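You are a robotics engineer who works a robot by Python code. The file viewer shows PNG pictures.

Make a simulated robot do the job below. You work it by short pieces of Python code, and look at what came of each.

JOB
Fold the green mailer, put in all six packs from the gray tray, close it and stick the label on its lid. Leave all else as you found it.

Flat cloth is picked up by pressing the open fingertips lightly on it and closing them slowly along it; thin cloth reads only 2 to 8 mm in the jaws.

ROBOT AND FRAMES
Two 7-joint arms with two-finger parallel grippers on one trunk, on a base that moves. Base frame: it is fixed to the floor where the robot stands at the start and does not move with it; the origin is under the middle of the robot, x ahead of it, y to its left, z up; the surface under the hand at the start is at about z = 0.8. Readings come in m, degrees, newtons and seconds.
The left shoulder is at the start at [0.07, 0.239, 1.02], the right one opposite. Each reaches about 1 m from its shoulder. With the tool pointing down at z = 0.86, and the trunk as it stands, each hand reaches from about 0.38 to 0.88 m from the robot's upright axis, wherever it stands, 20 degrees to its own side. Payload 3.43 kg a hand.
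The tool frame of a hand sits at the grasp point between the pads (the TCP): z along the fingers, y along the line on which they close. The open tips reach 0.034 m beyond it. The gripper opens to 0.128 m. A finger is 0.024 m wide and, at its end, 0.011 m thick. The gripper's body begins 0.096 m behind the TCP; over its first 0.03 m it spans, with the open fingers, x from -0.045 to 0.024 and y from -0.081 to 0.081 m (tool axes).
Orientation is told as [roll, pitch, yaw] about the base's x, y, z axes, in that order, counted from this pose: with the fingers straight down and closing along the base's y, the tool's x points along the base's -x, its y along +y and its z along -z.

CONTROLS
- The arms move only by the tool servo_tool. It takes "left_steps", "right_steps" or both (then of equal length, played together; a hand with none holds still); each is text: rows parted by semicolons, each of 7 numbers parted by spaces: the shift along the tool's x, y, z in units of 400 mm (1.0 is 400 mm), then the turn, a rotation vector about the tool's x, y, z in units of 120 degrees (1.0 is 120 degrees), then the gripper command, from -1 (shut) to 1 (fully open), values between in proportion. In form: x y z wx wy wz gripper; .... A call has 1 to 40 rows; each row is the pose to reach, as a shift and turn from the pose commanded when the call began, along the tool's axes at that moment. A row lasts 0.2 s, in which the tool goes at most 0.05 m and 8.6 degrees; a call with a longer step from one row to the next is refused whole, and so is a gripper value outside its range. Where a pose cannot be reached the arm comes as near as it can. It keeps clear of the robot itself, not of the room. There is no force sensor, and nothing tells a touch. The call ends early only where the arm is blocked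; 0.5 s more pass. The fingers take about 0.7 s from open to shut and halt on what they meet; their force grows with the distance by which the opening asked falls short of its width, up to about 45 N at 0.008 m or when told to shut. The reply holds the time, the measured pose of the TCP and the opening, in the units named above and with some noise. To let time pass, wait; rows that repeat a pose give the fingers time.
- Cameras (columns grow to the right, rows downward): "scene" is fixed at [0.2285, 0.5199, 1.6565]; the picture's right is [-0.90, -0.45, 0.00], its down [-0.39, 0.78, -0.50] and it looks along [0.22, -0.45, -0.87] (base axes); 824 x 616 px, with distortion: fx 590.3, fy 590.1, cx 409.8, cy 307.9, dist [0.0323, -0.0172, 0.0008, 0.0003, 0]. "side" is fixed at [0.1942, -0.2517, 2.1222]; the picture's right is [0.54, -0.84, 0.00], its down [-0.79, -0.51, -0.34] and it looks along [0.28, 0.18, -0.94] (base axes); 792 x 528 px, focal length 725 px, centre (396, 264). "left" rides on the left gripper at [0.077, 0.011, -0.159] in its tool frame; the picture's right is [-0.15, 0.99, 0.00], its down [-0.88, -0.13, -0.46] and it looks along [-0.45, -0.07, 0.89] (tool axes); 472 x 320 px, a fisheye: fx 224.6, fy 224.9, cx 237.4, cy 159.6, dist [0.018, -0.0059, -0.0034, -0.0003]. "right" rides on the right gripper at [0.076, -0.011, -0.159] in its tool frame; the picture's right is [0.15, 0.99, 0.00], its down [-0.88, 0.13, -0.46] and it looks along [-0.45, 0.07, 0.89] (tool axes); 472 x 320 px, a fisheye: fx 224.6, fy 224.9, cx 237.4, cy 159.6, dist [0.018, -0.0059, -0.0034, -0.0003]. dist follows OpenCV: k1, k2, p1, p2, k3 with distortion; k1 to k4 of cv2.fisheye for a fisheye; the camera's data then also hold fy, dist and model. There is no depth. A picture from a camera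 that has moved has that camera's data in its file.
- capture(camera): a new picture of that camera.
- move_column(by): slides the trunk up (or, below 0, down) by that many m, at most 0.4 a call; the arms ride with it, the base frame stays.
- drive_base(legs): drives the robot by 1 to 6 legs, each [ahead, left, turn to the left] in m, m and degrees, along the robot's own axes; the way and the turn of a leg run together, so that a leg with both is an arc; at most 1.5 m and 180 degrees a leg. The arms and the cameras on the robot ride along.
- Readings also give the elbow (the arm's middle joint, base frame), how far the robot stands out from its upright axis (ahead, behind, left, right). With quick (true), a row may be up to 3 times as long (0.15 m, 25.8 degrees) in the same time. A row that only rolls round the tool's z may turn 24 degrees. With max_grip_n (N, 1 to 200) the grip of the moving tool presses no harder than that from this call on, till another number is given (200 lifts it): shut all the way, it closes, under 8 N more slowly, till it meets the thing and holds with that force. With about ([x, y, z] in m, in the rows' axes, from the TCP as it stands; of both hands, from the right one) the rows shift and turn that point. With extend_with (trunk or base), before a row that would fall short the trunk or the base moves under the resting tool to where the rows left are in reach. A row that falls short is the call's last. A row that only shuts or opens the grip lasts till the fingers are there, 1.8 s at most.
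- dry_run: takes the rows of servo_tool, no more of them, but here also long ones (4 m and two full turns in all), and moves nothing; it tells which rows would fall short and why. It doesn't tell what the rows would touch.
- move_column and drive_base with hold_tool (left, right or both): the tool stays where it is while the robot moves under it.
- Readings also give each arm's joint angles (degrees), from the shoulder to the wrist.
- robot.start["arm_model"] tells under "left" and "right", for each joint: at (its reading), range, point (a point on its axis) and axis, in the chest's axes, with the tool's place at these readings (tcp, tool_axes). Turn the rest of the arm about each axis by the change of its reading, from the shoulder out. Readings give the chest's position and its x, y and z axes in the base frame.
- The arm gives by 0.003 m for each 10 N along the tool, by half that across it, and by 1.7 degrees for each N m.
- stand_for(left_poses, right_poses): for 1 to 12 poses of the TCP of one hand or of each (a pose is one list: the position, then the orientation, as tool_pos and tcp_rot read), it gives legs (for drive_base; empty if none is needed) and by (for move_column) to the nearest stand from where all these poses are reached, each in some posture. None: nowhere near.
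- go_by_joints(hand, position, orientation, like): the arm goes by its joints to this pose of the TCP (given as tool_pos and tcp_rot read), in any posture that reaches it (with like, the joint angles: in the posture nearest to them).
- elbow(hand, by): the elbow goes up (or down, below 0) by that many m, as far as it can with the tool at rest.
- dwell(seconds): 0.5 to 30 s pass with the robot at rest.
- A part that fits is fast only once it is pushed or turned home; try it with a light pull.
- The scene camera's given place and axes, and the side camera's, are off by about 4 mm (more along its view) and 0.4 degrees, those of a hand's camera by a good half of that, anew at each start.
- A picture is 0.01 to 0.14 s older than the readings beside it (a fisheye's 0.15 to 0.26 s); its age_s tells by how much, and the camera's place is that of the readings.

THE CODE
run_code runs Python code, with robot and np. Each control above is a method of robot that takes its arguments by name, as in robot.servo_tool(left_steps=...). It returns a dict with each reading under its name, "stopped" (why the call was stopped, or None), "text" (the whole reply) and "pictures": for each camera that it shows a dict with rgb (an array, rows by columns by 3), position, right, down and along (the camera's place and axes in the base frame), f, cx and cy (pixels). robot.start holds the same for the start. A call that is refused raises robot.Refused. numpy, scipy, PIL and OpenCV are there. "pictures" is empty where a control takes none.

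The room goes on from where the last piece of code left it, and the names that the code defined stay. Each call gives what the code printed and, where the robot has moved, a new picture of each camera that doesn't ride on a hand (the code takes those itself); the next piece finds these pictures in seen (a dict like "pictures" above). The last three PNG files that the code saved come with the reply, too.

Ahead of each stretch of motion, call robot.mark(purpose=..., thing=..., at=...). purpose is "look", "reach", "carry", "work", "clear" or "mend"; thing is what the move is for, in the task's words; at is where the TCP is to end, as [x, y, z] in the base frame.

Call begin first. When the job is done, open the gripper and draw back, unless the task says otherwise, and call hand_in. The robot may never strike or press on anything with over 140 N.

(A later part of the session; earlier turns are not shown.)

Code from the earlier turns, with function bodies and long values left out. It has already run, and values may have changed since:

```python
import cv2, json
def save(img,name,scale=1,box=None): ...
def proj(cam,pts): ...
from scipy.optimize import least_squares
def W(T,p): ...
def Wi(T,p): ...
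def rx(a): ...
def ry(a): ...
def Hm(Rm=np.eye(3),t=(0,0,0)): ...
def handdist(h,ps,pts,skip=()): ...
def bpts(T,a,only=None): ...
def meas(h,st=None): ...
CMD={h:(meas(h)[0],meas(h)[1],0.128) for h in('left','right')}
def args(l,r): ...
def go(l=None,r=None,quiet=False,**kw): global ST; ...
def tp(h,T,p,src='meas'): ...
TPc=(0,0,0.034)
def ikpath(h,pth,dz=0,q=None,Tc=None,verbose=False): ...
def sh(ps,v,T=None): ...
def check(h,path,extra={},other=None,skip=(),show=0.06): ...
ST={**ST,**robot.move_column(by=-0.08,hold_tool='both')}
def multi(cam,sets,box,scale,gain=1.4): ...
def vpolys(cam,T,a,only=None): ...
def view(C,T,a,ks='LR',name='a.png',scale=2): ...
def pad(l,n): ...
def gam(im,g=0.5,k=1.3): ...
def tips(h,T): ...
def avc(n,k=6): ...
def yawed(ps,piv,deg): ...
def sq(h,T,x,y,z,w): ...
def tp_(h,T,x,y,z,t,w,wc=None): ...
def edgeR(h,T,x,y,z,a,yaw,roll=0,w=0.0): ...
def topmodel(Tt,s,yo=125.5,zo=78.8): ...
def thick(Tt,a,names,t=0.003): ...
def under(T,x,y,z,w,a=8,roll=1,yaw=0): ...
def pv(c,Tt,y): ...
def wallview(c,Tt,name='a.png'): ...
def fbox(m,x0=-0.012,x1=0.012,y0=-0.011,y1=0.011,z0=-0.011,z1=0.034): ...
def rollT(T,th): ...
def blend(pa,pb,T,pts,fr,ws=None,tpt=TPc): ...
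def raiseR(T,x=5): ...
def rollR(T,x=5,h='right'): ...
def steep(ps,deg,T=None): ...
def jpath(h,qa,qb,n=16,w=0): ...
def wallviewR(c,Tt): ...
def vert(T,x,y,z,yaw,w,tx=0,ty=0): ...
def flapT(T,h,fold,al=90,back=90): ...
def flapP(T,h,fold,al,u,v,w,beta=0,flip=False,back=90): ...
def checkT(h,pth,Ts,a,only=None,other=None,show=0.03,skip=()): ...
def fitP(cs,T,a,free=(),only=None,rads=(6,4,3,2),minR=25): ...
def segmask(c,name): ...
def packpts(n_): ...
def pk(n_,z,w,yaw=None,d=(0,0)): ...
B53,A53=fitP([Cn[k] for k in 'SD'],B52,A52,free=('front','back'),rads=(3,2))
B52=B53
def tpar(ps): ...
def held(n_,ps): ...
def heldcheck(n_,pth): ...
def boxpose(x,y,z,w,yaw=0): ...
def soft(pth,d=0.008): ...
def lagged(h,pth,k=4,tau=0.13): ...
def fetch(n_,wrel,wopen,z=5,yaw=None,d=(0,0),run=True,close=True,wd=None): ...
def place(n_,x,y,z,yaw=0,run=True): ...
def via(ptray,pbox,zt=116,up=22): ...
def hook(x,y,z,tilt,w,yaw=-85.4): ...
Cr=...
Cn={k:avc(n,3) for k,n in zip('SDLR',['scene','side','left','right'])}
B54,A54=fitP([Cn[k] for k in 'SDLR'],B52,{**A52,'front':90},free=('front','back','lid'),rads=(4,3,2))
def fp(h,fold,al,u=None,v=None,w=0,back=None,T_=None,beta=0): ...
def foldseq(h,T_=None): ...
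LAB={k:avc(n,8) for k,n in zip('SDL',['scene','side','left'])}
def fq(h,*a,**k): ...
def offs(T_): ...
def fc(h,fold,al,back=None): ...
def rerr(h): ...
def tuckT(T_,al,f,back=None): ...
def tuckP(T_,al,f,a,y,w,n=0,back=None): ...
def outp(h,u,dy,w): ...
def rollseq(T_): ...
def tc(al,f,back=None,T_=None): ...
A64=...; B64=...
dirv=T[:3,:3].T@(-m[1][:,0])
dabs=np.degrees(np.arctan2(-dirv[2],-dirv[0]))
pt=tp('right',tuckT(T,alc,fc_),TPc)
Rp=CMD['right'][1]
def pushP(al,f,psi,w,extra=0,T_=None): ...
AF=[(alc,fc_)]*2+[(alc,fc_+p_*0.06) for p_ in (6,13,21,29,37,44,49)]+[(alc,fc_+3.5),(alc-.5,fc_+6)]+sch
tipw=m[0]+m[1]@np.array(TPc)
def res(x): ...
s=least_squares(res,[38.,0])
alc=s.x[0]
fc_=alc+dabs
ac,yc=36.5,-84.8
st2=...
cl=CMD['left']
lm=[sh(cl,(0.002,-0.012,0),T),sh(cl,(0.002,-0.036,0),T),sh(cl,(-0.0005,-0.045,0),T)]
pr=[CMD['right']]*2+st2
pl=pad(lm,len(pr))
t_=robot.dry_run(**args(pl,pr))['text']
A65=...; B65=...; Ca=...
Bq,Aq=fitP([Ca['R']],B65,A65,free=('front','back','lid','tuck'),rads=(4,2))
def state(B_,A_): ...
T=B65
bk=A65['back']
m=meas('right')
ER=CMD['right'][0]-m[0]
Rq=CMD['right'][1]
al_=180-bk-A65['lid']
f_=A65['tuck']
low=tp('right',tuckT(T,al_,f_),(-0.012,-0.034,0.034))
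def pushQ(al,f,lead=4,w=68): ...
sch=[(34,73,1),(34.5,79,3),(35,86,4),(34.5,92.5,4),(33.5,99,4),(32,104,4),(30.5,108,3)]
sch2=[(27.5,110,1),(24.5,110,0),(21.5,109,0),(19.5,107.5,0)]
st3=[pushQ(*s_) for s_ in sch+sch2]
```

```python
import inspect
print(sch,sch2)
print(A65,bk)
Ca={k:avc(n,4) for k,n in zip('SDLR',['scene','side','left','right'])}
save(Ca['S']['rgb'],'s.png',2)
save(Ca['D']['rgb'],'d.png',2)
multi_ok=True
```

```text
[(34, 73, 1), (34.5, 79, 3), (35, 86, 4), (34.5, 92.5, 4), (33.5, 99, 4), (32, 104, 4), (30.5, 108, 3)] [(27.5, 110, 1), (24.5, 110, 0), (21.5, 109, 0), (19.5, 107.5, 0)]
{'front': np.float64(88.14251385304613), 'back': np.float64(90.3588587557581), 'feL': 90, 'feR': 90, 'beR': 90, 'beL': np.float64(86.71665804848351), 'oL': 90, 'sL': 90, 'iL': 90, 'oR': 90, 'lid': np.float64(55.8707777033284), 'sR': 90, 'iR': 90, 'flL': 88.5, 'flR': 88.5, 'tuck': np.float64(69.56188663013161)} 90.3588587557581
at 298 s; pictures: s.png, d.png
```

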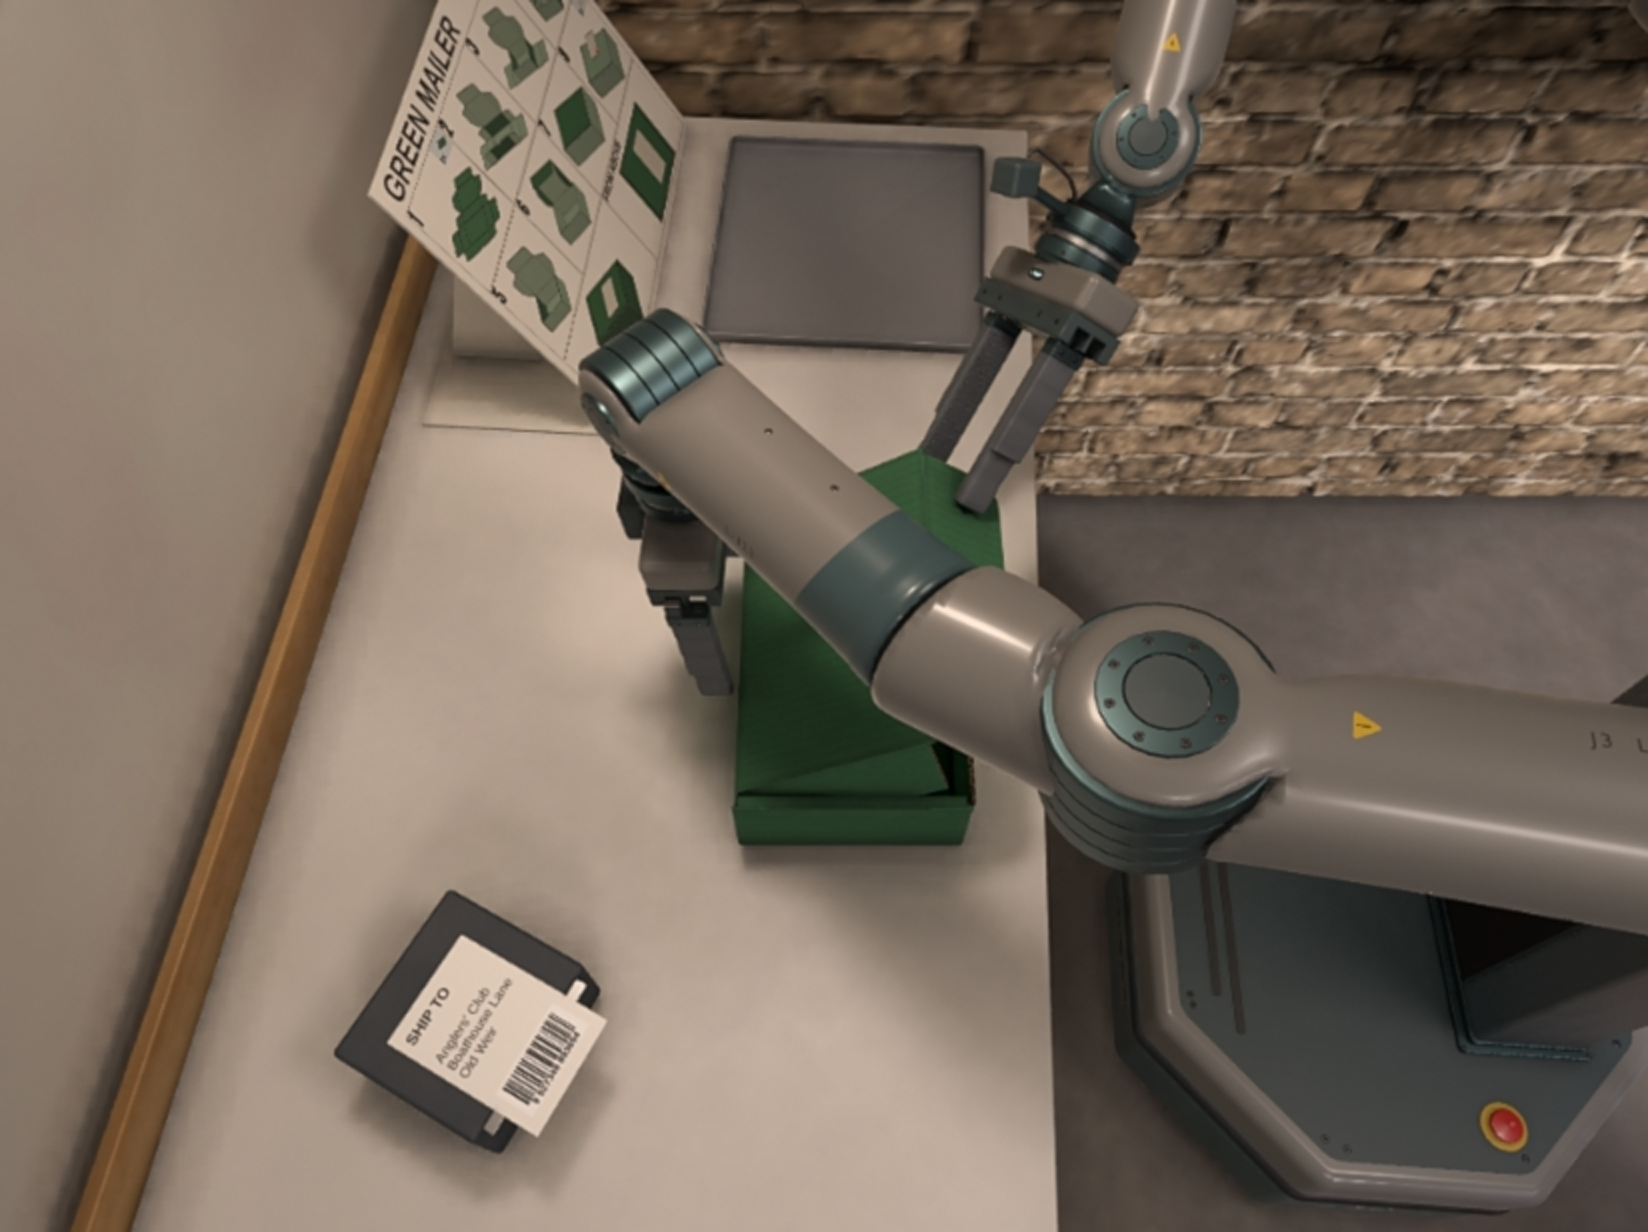

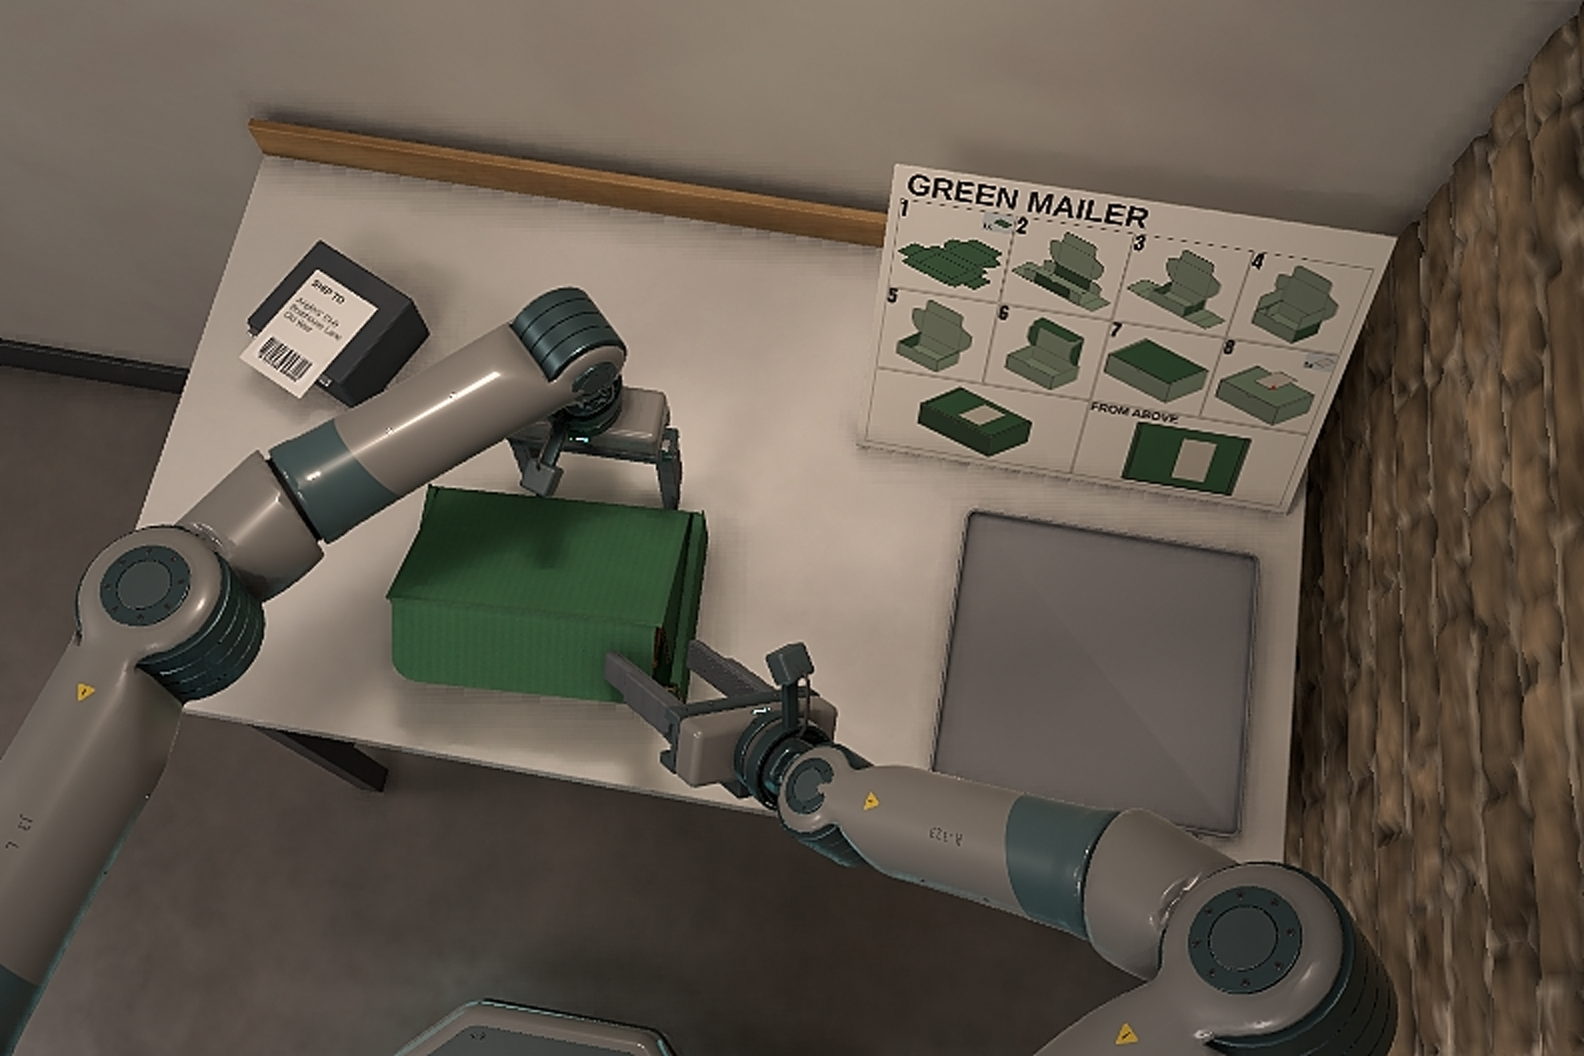

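```python
st3=[pushQ(*s) for s in sch+sch2]
print(CMD['right'][0],meas('right')[0],[np.round(s[0],4) for s in st3[:2]])
d=robot.dry_run(**args(None,st3));print(d['text'][:300])
robot.mark(purpose='work',thing='tuck flap of the green mailer',at=[float(v) for v in st3[6][0]])
go(None,st3[:7])
Ca={k:avc(n,4) for k,n in zip('SDLR',['scene','side','left','right'])}
A=dict(A65);A['lid']=180-bk-30.5;A['tuck']=108
B66,A66=fitP(list(Ca.values()),T,A,free=('lid','tuck'),rads=(10,6,4,3,2))
state(B66,A66)
view(Ca,B66,A66,'LR','b.png')
save(multi(Ca['S'],[vpolys(Ca['S'],B66,A66)],(330,180,560,450),4),'s.png')
save(multi(Ca['D'],[vpolys(Ca['D'],B66,A66)],(170,210,420,400),4),'d.png')
```

```text
[ 0.3764 -0.0141  0.9506] [ 0.3755 -0.013   0.9507] [array([ 0.3776, -0.0135,  0.9494]), array([ 0.3798, -0.0124,  0.9475])]
every row is in reach
left pos [0.4999 0.1522 0.8932] err mm(box) [1.  0.5 0.6] rot err [-0.39 -0.13  0.43] w 0.1101 q [ 83.  -4. -90.  42.  88. -88.  46.] elb [0.1867, 0.259, 1.1618]
right pos [ 0.3899 -0.0062  0.9249] err mm(box) [-0.2  1.   0.5] rot err [0.12 0.17 0.19] w 0.0683 q [  72.   56. -117.  124.  -59.  -41.  -48.] elb [0.3197, -0.5123, 1.1119]
t 299.6 chest [-0.1896, -0.1028, 1.2103]
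fitP [ 0.5  0.5 -0.2] {'lid': 57.8, 'tuck': 96.1} [119, 263, 102, 136] 0.62 (array([154.9, -23.8,   2.2]), 3.5)
alpha 31.8 f 96.1 upper [ 27.9 -80.7   3.8] lower [ 50.9 -79.7  10.6] tuck tip [-86.    0.   97.9]
at 300 s; pictures: scene, side, b.png, s.png, d.png
```

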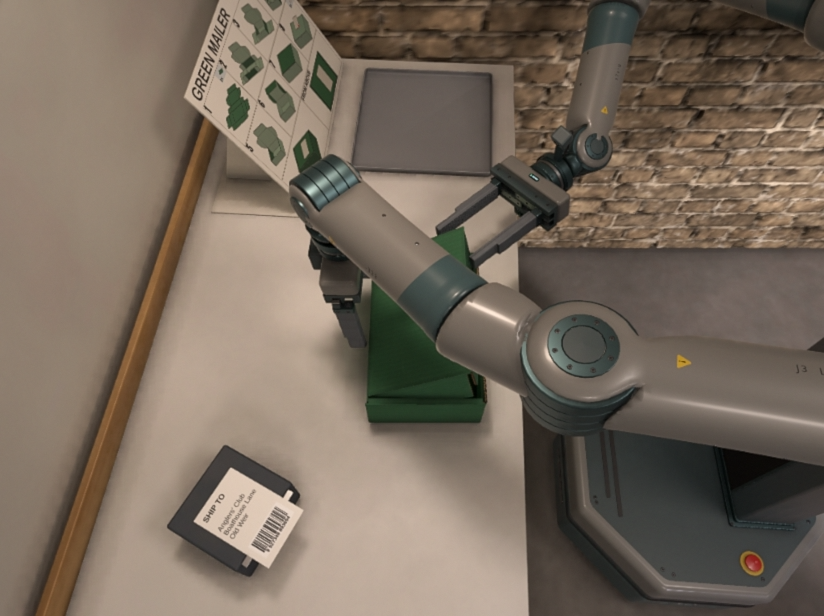

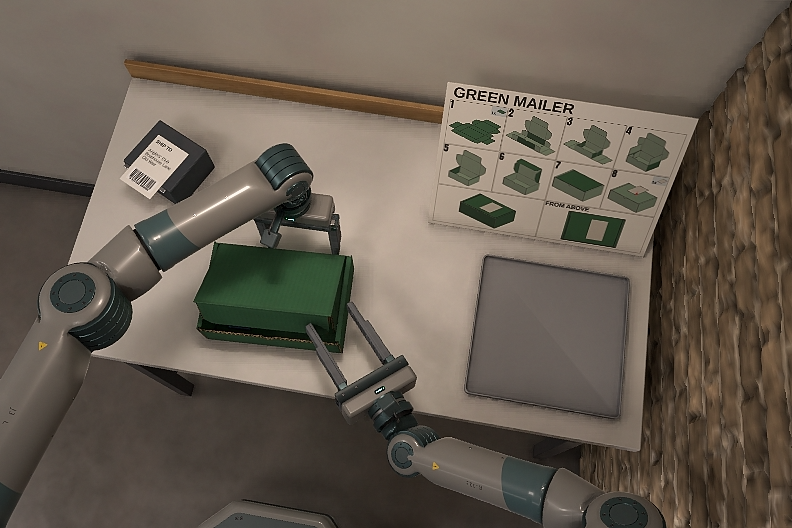

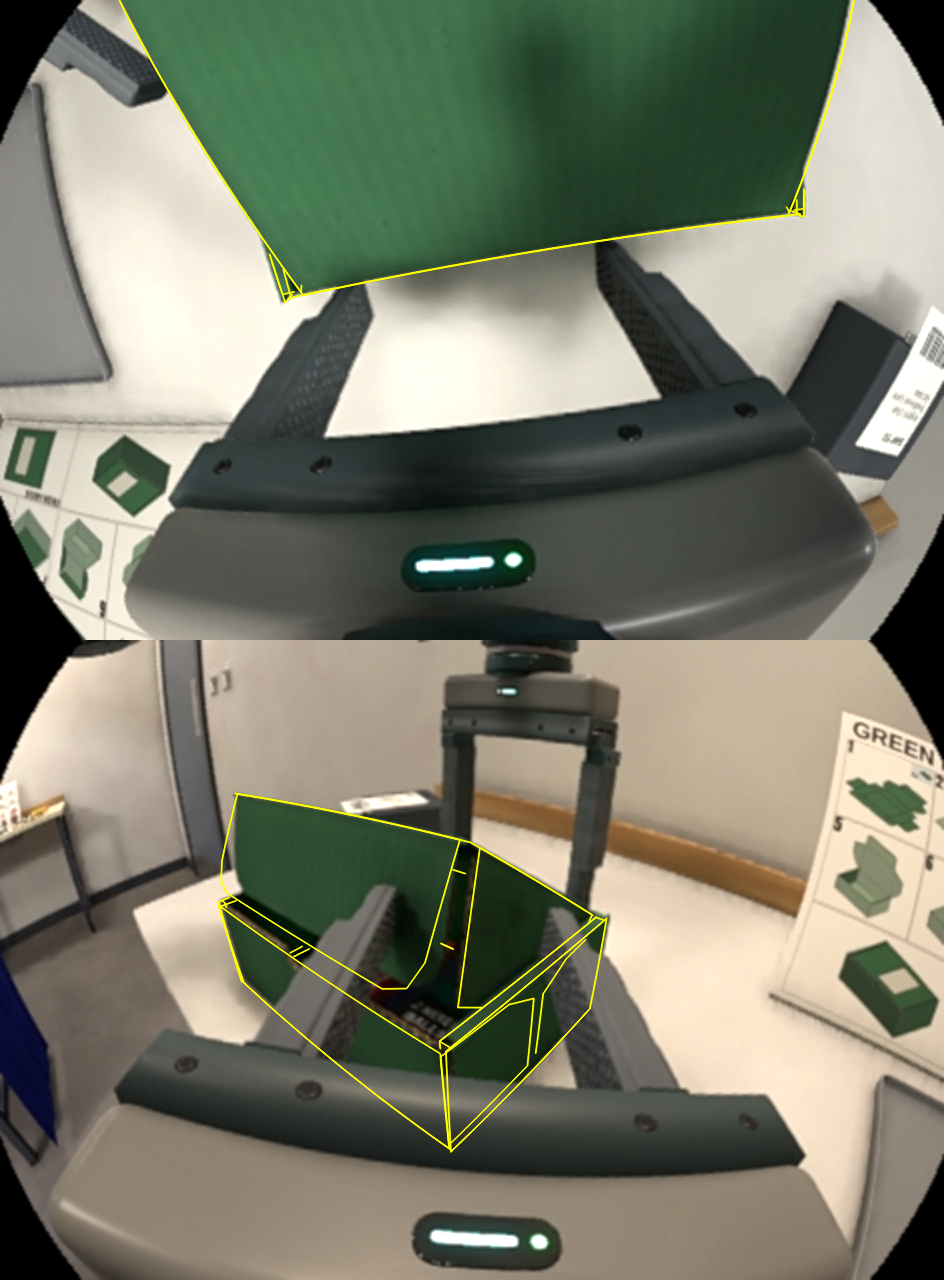

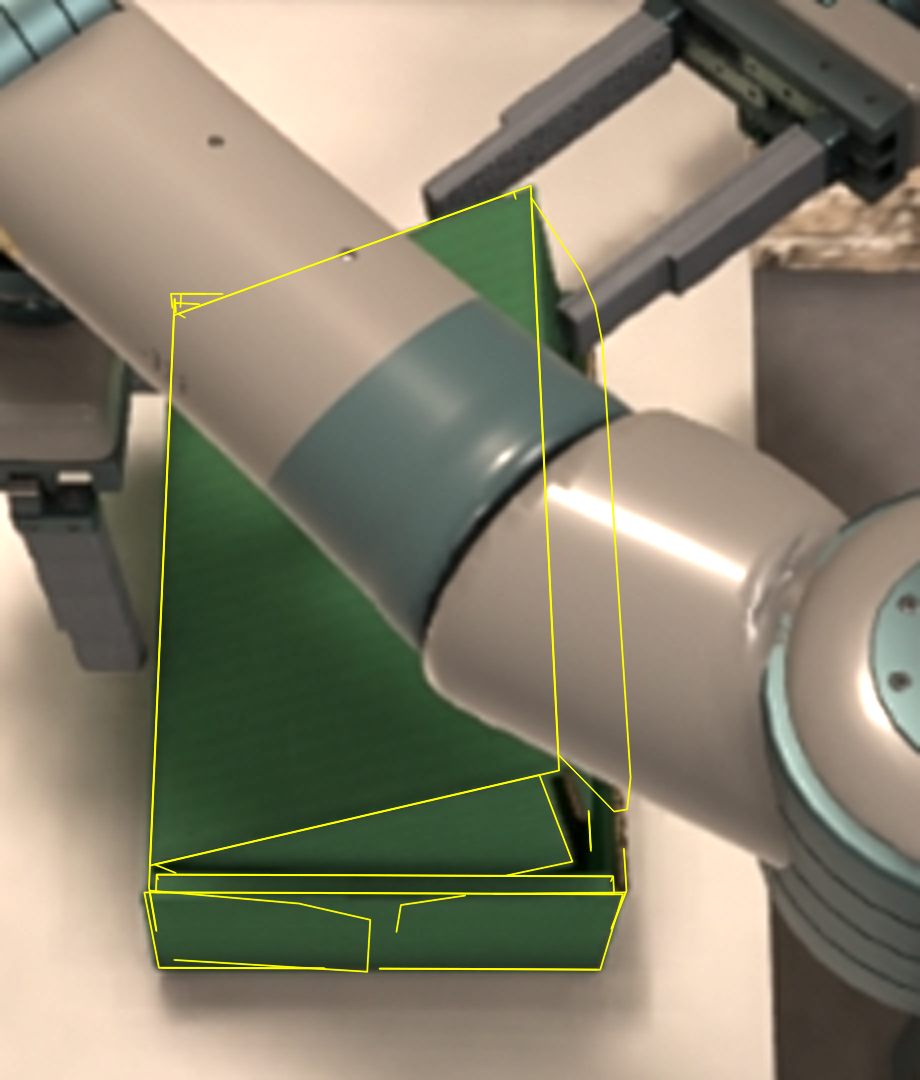

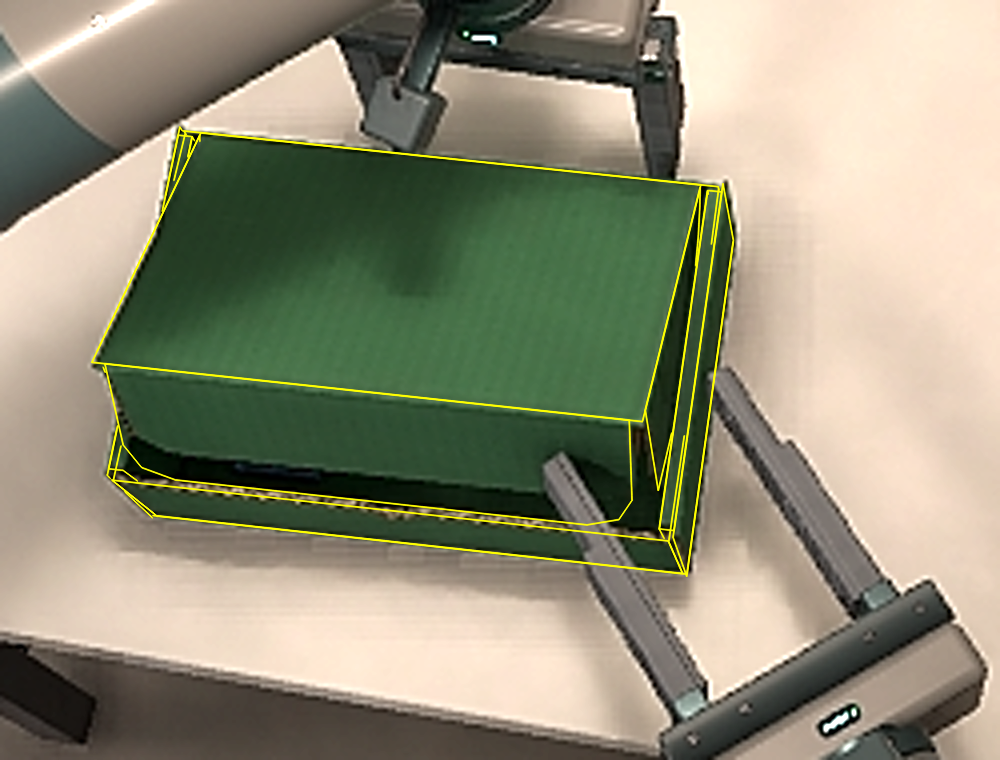

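```python
for f0 in (105,108,111):
    A=dict(A66);A['tuck']=f0
    B_,A_=fitP(list(Ca.values()),B66,A,free=('lid','tuck'),rads=(3,2,2));state(B_,A_)
B66,A66=B_,A_
view(Ca,B66,A66,'R','b.png',3)
save(multi(Ca['S'],[vpolys(Ca['S'],B66,A66)],(330,180,560,450),4),'s.png')
save(multi(Ca['D'],[vpolys(Ca['D'],B66,A66)],(170,210,420,400),4),'d.png')
```

```text
fitP [-0.   0.1  0. ] {'lid': 57.8, 'tuck': 106.2} [124, 253, 102, 148] 0.72 (array([154.8, -23.8,   2.2]), 3.5)
alpha 31.8 f 106.2 upper [ 28.1 -80.8  -1.1] lower [ 51.9 -79.8   1.6] tuck tip [-74.3   0.   93.2]
fitP [-0.   0.1 -0. ] {'lid': 57.8, 'tuck': 106.5} [123, 253, 102, 147] 0.74 (array([154.8, -23.8,   2.2]), 3.5)
alpha 31.8 f 106.5 upper [ 28.1 -80.8  -1.3] lower [ 51.9 -79.8   1.3] tuck tip [-73.9   0.   93.1]
fitP [-0.   0.1 -0. ] {'lid': 57.8, 'tuck': 106.5} [123, 253, 102, 148] 0.73 (array([154.8, -23.8,   2.2]), 3.5)
alpha 31.8 f 106.5 upper [ 28.1 -80.8  -1.3] lower [ 51.9 -79.8   1.3] tuck tip [-73.9  -0.   93.1]
at 300 s; pictures: b.png, s.png, d.png
```

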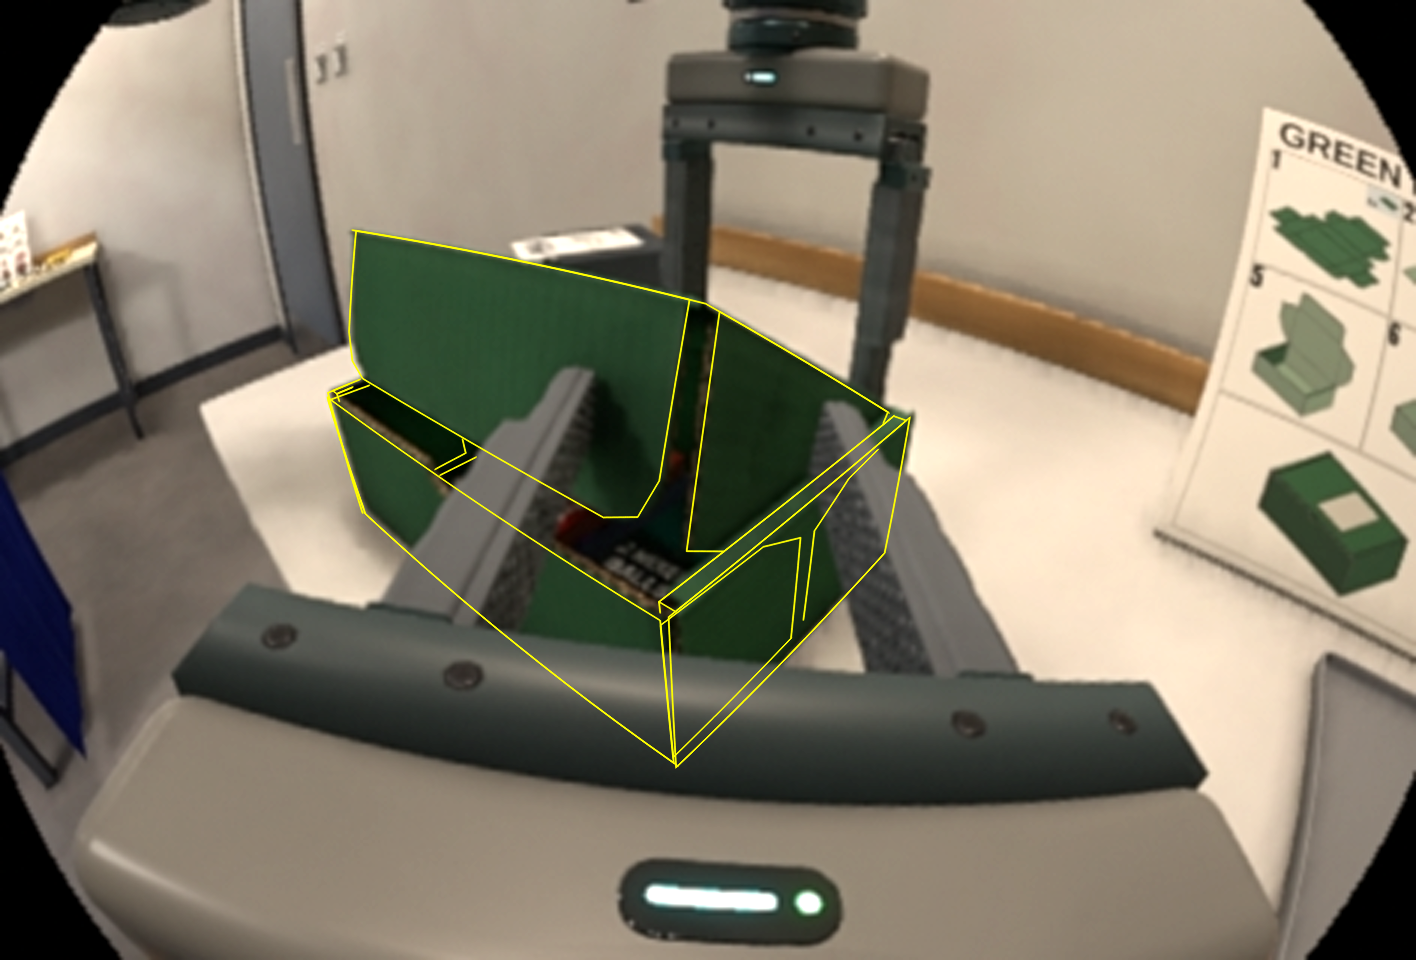

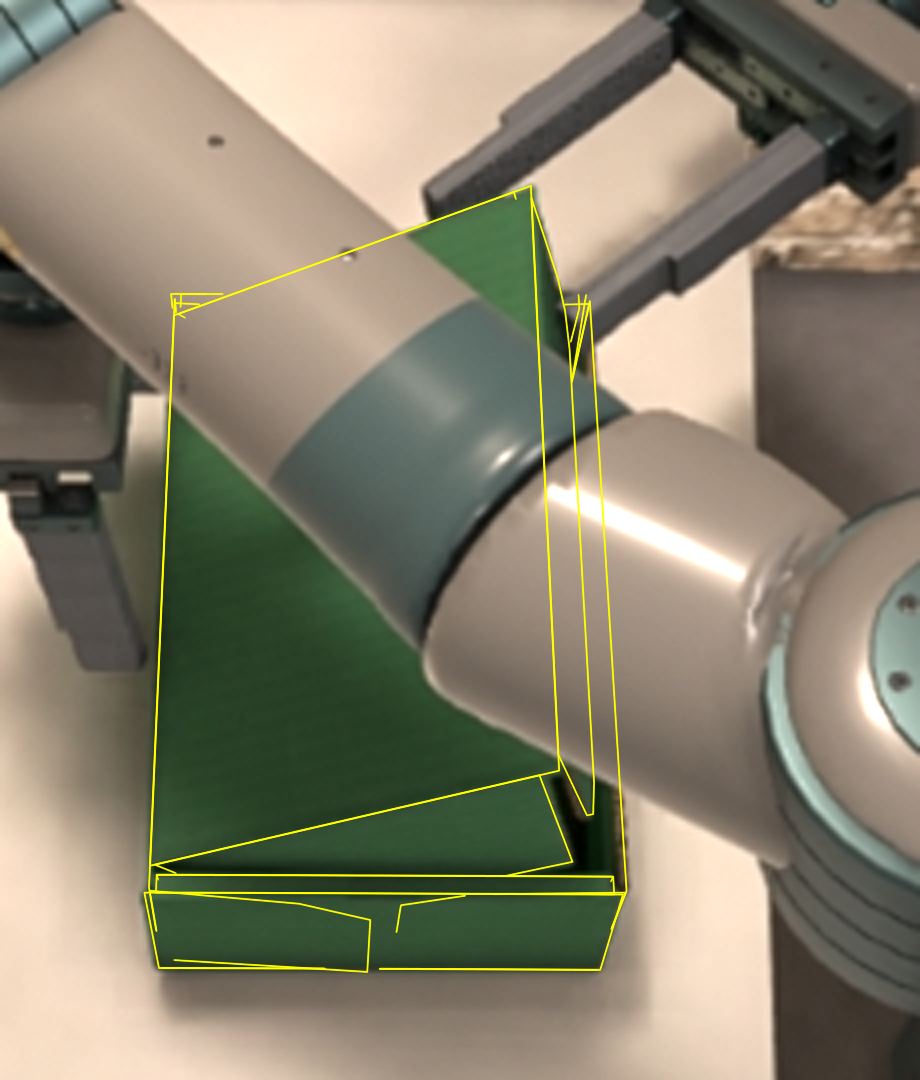

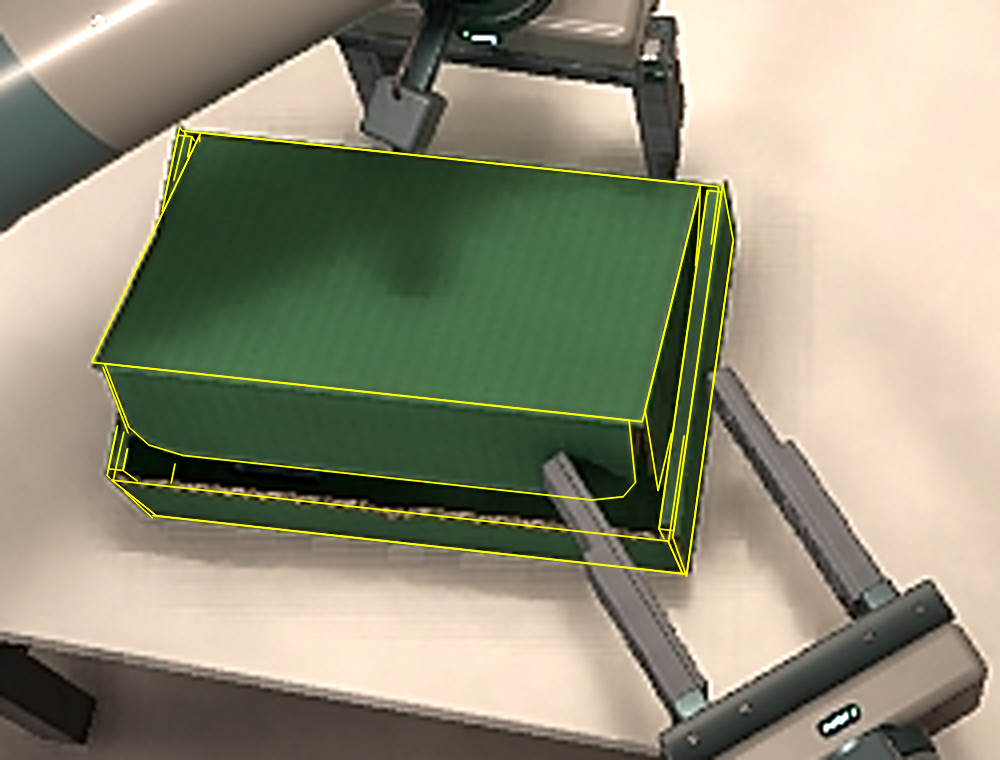

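```python
robot.mark(purpose='work',thing='tuck flap of the green mailer',at=[float(v) for v in st3[-1][0]])
go(None,st3[7:])
Ca={k:avc(n,4) for k,n in zip('SDLR',['scene','side','left','right'])}
A=dict(A66);A['lid']=180-bk-20.7;A['tuck']=106.5
B67,A67=fitP(list(Ca.values()),B66,A,free=('lid','tuck'),rads=(4,3,2,2))
state(B67,A67)
view(Ca,B67,A67,'R','b.png',3)
save(multi(Ca['S'],[vpolys(Ca['S'],B67,A67)],(330,180,560,450),4),'s.png')
save(gam(Ca['D']['rgb']),'d.png',5,(170,210,420,400))
```

```text
left pos [0.4995 0.1519 0.8929] err mm(box) [0.6 0.3 0.3] rot err [-0.2  -0.02  0.41] w 0.1101 q [ 84.  -4. -90.  42.  88. -88.  46.] elb [0.187, 0.2579, 1.1595]
right pos [ 0.3865 -0.009   0.8948] err mm(box) [ 1.   0.2 -0.3] rot err [0.1  0.14 0.05] w 0.068 q [  66.   54. -117.  119.  -73.  -47.  -43.] elb [0.3198, -0.501, 1.0843]
t 300.9 chest [-0.1896, -0.1018, 1.2083]
fitP [-0.3 -0.4 -0.2] {'lid': 59.5, 'tuck': 97.6} [125, 262, 106, 178] 0.5 (array([154.5, -24.2,   2.2]), 3.3)
alpha 30.1 f 97.6 upper [ 52.3 -81.9   9.4] lower [ 74.7 -80.8  17.9] tuck tip [-84.9  -0.   92.1]
at 301 s; pictures: scene, side, b.png, s.png, d.png
```

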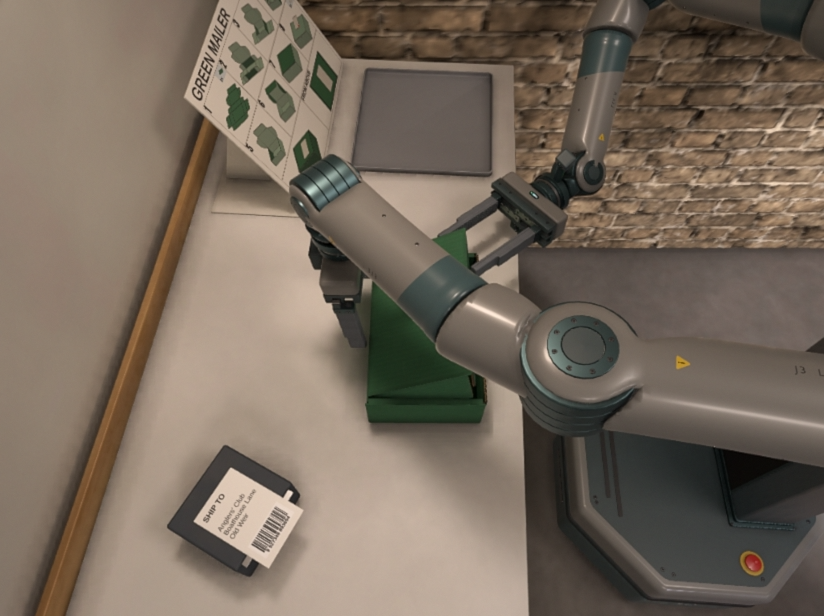

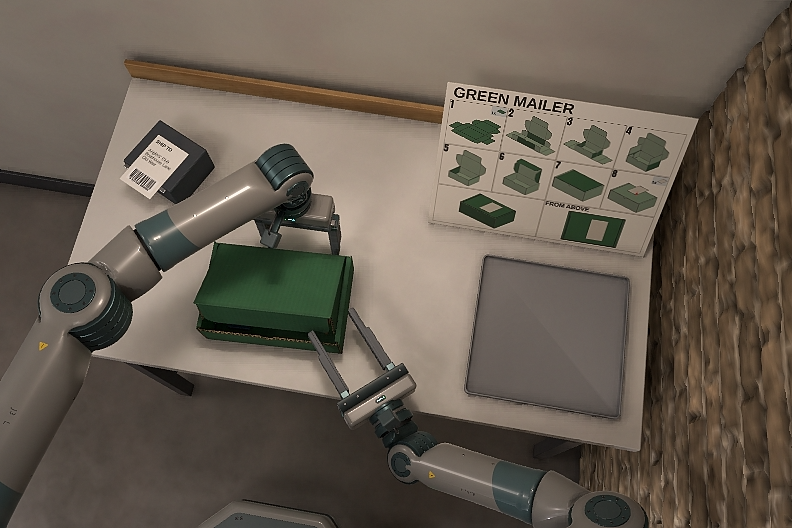

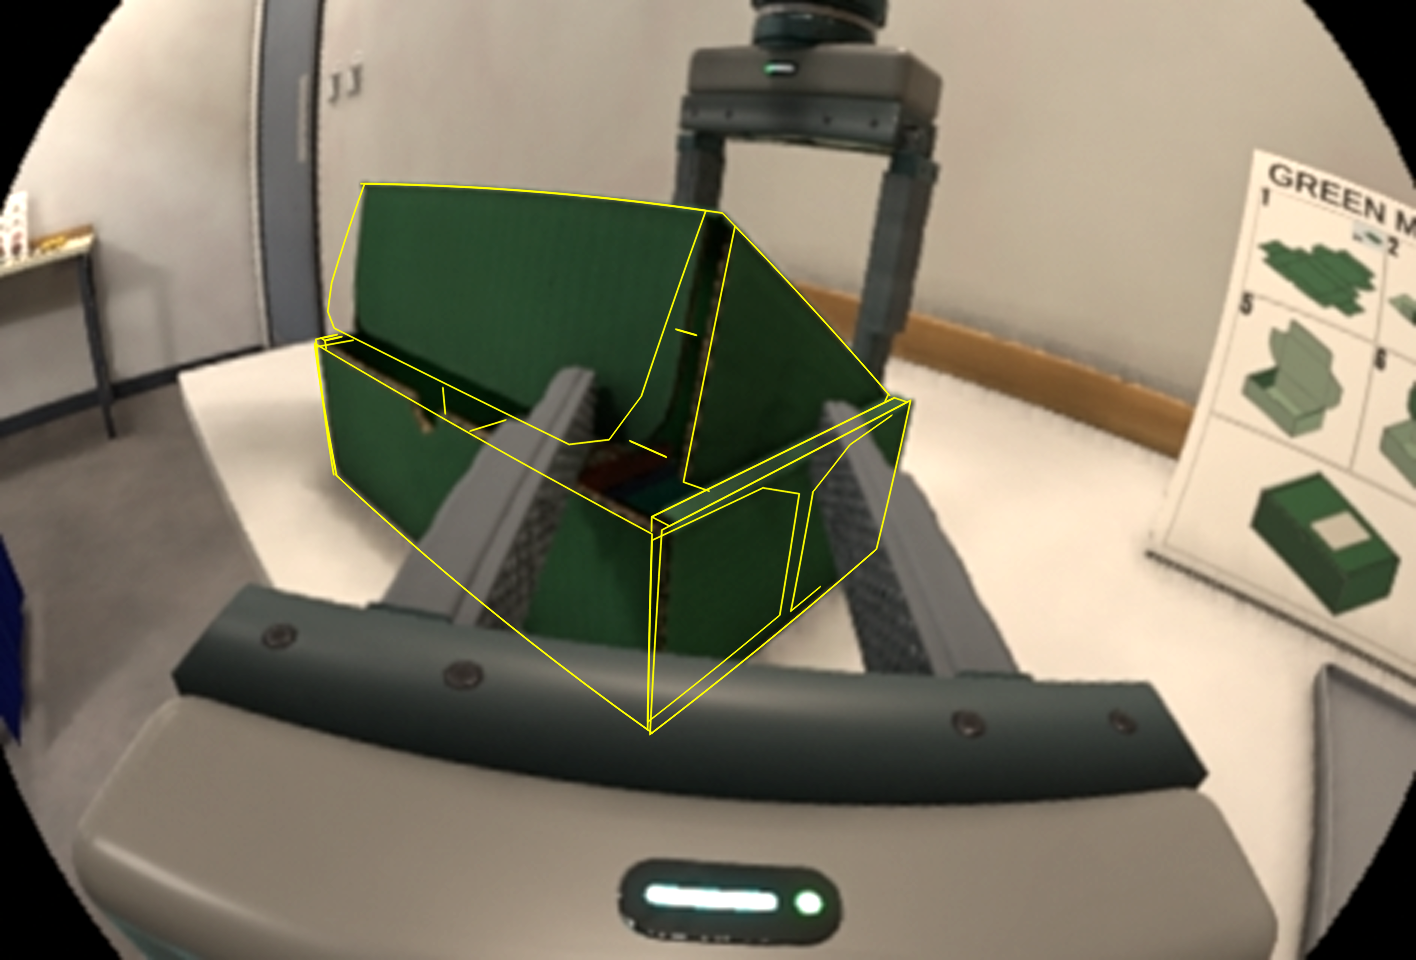

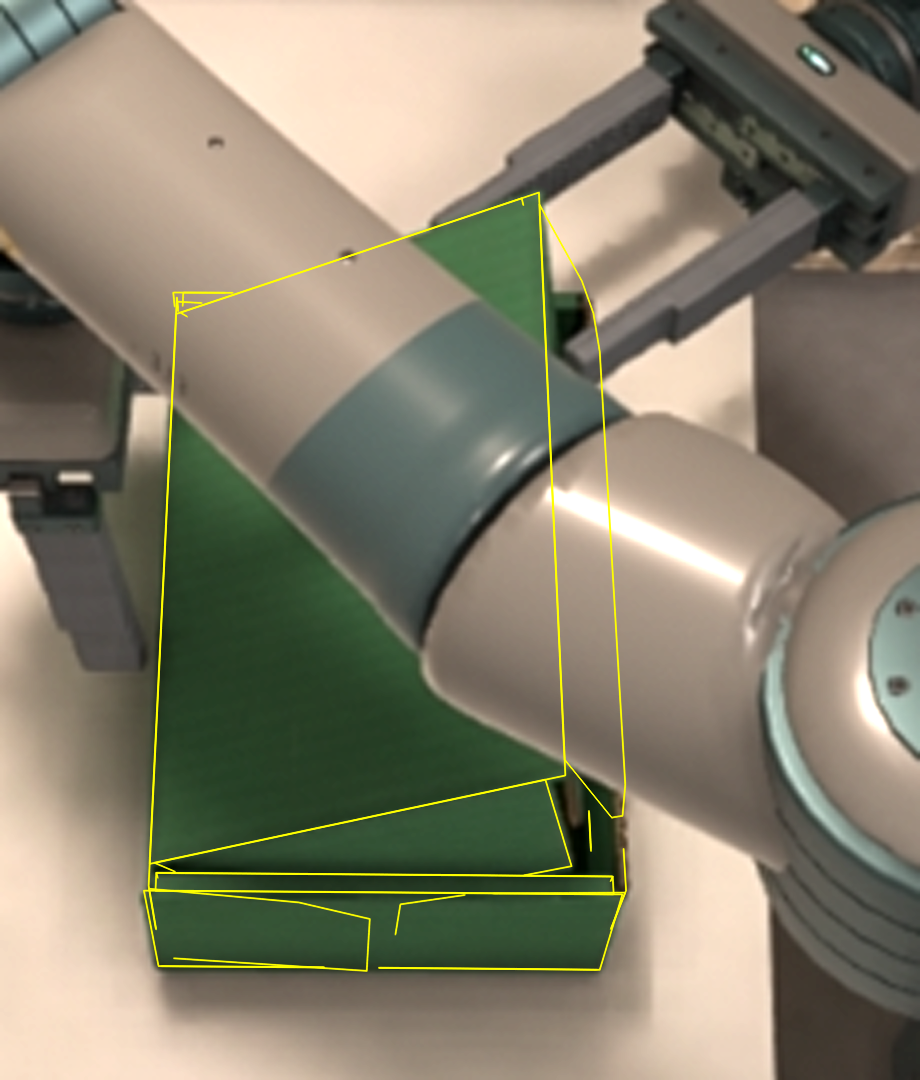

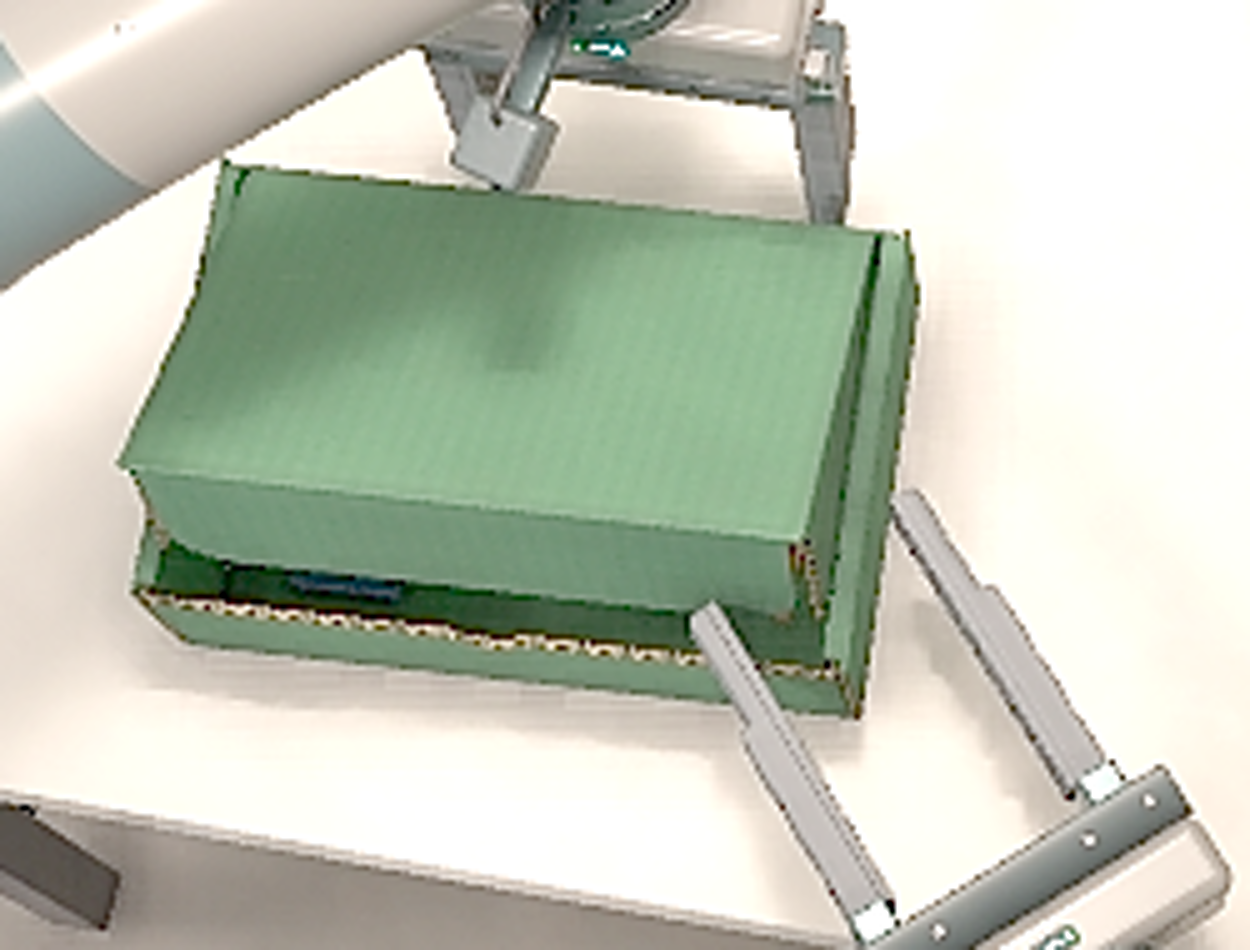

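```python
for f0 in (110,114):
    A=dict(A67);A['tuck']=f0
    B_,A_=fitP(list(Ca.values()),B67,A,free=('lid','tuck'),rads=(3,2,2));state(B_,A_)
B67,A67=B_,A_
Ca67=Ca
import types
gl=globals()
print([k for k,v in gl.items() if isinstance(v,dict) and ('S' in v or 'rgb' in v)])
print([k for k,v in gl.items() if not k.startswith('_') and not isinstance(v,(types.FunctionType,types.ModuleType))][-260:])
import glob,os
print(sorted(glob.glob('*.png'),key=os.path.getmtime))
```

```text
fitP [-0. -0. -0.] {'lid': 59.5, 'tuck': 108.6} [144, 248, 107, 188] 0.52 (array([154.5, -24.2,   2.2]), 3.3)
alpha 30.1 f 108.6 upper [ 53.2 -81.8  -0.7] lower [ 76.8 -80.8   3.4] tuck tip [-71.8  -0.   87.9]
fitP [ 0. -0. -0.] {'lid': 59.5, 'tuck': 110.6} [144, 247, 107, 188] 0.52 (array([154.5, -24.2,   2.2]), 3.2)
alpha 30.1 f 110.6 upper [ 53.1 -81.9  -2.5] lower [ 76.8 -80.8   0.8] tuck tip [-69.4   0.   87.3]
['S0', 'D0', 'R0', 'TV', 'CAL', 'D', 'Lc', 'Rc', 'L1', 'R1', 'S1', 'D1', 'L2', 'R2', 'L3', 'R3', 'L4', 'R4', 'L5', 'R5', 'S5', 'D5', 'L6', 'L7', 'L8', 'R8', 'C9', 'C', 'Ca', 'Cj', 'Cq', 'Cpre', 'Cq2', 'cD', 'cS', 'c_', 'Cq3', 'Cgap', 'Cb', 'Dh', 'Cn', 'Cr', 'LAB', 'gl', 'Sh', 'Ca67']
['accL', 'accD', 'B22', 'A22', 'way3', 'pl3', 'B23', 'A23', 'B24', 'A24', 'B25', 'A25', 'wa', 'pa', 'wb', 'B26', 'A26', 'o', 'B27', 'A27', 'B28', 'A28', 'ims', 'TB', 'w_', 'ps', 'P_', 'B29', 'A29', 'Tb', 'rc', 'piv', 'B30', 'A30', 'B31', 'A31', 'B32', 'A32', 'Cq', 'B33', 'A33', 'B34', 'A34', 'r_open', 'wr', 'uv', 'B35', 'A35', 'B36', 'A36', 'B37', 'A37', 'sg', 'w2', 'p2', 'lp', 'q0', 'B38', 'A38', 'yc', 'xl', 'Cpre', 'dyl', 'l1', 'l2', 'B39', 'A39', 'Cq2', 'B40', 'A40', 'cD', 'cS', 'rows_', 'c_', 'Tt', 'box', 'im2', 'Cq3', 'B41', 'A41', 'bR', 'bL', 'B42', 'A42', 'pn', 'B43', 'A43', 'B44', 'A44', 'B45',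 'A45', 'Tl', 'B46', 'A46', 'Cgap', 'B47', 'A47', 'wy', 'bb', 'Cb', 'Rb', 'B48', 'A48', 'mL', 'tipw', 'Rn', 'Ln', 'Lr', 'wR', 'Slerp', 'e0', 'tE', 'seq', 'er', 'dd', 'qa', 'e1h', 'qb', 'jp', 'e00', 'Bt', 'At', 'Lb', 'tw', 'B49', 'A49', 'c1', 'B50', 'A50', 'pm', 'B51', 'A51', 'Dh', 'Bn', 'GY', 'n_', 'yw', 'h_', 'fl', 'fold', 'al', 'ho', 'Lq', 'ss', 'Ts', 'Lo', 'B52', 'A52', 'Bx', 'Ax', 'Cn', 'OFF', 'RE', 'g', 'gc', 'Lw', 'pl1', 'Cr', 'B53', 'A53', 'RB', 'pb', 'fine', 'LEFT', 'RP', 'z_', 'dv', 'yb', 'lg', 'B54', 'A54', 'bk', 'al0', 'U', 'V', 'hvR', 'hvL', 'p0', 'fr', 'LAB', 'B55', 'A55', 'DL', 'DR', 'gl', 'gr', 'B56', 'A56', 'B57', 'G0', 'E0', 'F0', 'fs', 'A57', 'B58', 'A58', 'sw', 'B59', 'A59', 'B60', 'A60', 'wL', 'll', 'lr', 'Aa', 'seqR', 'best', 'B61', 'A61', 'al1', 'wtL', 'bsL', 'B62', 'A62', 'ER', 'Ft0', 'Gt', 'nn', 'EL', 'b0', 'checkT_', 'B63', 'A63', 'Sh', 'cl', 'b1', 'alc', 'ff', 'aa', 'B64', 'A64', 'dirv', 'dabs', 'fc_', 'ac', 'st2', 'sch', 'st3', 'AF', 'pz', 'tipx', 'lm', 'B65', 'A65', 'Aq', 'Rq', 'al_', 'f_', 'low', 'sch2', 'Ft', 'multi_ok', 'B66', 'A66', 'f0', 'B_', 'A_', 'B67', 'A67', 'Ca67']
['card.png', 'cardS.png', 'v.png', 'r.png', 'l.png', 'c.png', 'a.png', 'b.png', 's.png', 'd.png']
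at 301 s; pictures: none, as the robot has not moved
```

```python
for nm in ['Cn','Cr','Cb','C']:
    v=gl[nm];print(nm,list(v.keys()))
print({k:(list(v.keys())[:3]) for k,v in LAB.items()})
ims=[]
for c,Tq in((Cr['D'],B53),(Cr['S'],B53),(LAB['D'],B54),(LAB['S'],B54)):
    p=proj(c,W(Tq,np.array([[0,0,0.04]])))[0];x0,y0=int(p[0]-110),int(p[1]-100)
    ims.append(cv2.resize(np.clip(gam(c['rgb']),0,255).astype(np.uint8)[max(y0,0):max(y0,0)+200,max(x0,0):max(x0,0)+220],None,fx=4,fy=4,interpolation=cv2.INTER_CUBIC))
save(np.vstack([np.hstack(ims[:2]),np.hstack(ims[2:])]),'a.png')
ims=[np.clip(gam(c['rgb']),0,255).astype(np.uint8) for c in (LAB['L'],LAB['L2'],LAB['L3'],LAB['R3'])]
save(np.vstack([np.hstack(ims[:2]),np.hstack(ims[2:])]),'b.png',2)
save(gam(Ca['R']['rgb']),'c.png',7,(130,60,330,240))
```

```text
Cn ['S', 'D', 'L', 'R']
Cr ['position', 'right', 'down', 'along', 'f', 'cx', 'cy', 'fy', 'dist', 'model', 'age_s', 'rgb']
Cb ['S', 'D', 'L', 'R']
C ['S', 'D', 'L', 'R']
{'S': ['position', 'right', 'down'], 'D': ['position', 'right', 'down'], 'L': ['position', 'right', 'down'], 'L2': ['position', 'right', 'down'], 'L3': ['position', 'right', 'down'], 'R3': ['position', 'right', 'down']}
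Traceback (most recent call last):
  File "code197", line 5, in <module>
    for c,Tq in((Cr['D'],B53),(Cr['S'],B53),(LAB['D'],B54),(LAB['S'],B54)):
                 ~~^^^^^
KeyError: 'D'
at 301 s; pictures: none, as the robot has not moved
```

```python
ims=[]
for c,Tq in((Cn['D'],B52),(Cn['S'],B52),(LAB['D'],B54),(LAB['S'],B54)):
    p=proj(c,W(Tq,np.array([[0,0,0.04]])))[0];x0,y0=int(p[0]-110),int(p[1]-100)
    ims.append(cv2.resize(np.clip(gam(c['rgb']),0,255).astype(np.uint8)[max(y0,0):max(y0,0)+200,max(x0,0):max(x0,0)+220],None,fx=4,fy=4,interpolation=cv2.INTER_CUBIC))
save(np.vstack([np.hstack(ims[:2]),np.hstack(ims[2:])]),'a.png')
ims=[np.clip(gam(c['rgb']),0,255).astype(np.uint8) for c in (LAB['L'],LAB['L2'],LAB['L3'],LAB['R3'],Cr,Cn['R'])]
save(np.vstack([np.hstack(ims[:2]),np.hstack(ims[2:4]),np.hstack(ims[4:])]),'b.png',2)
save(gam(Ca['R']['rgb']),'c.png',7,(130,60,330,240))
```

```text
at 301 s; pictures: a.png, b.png, c.png
```

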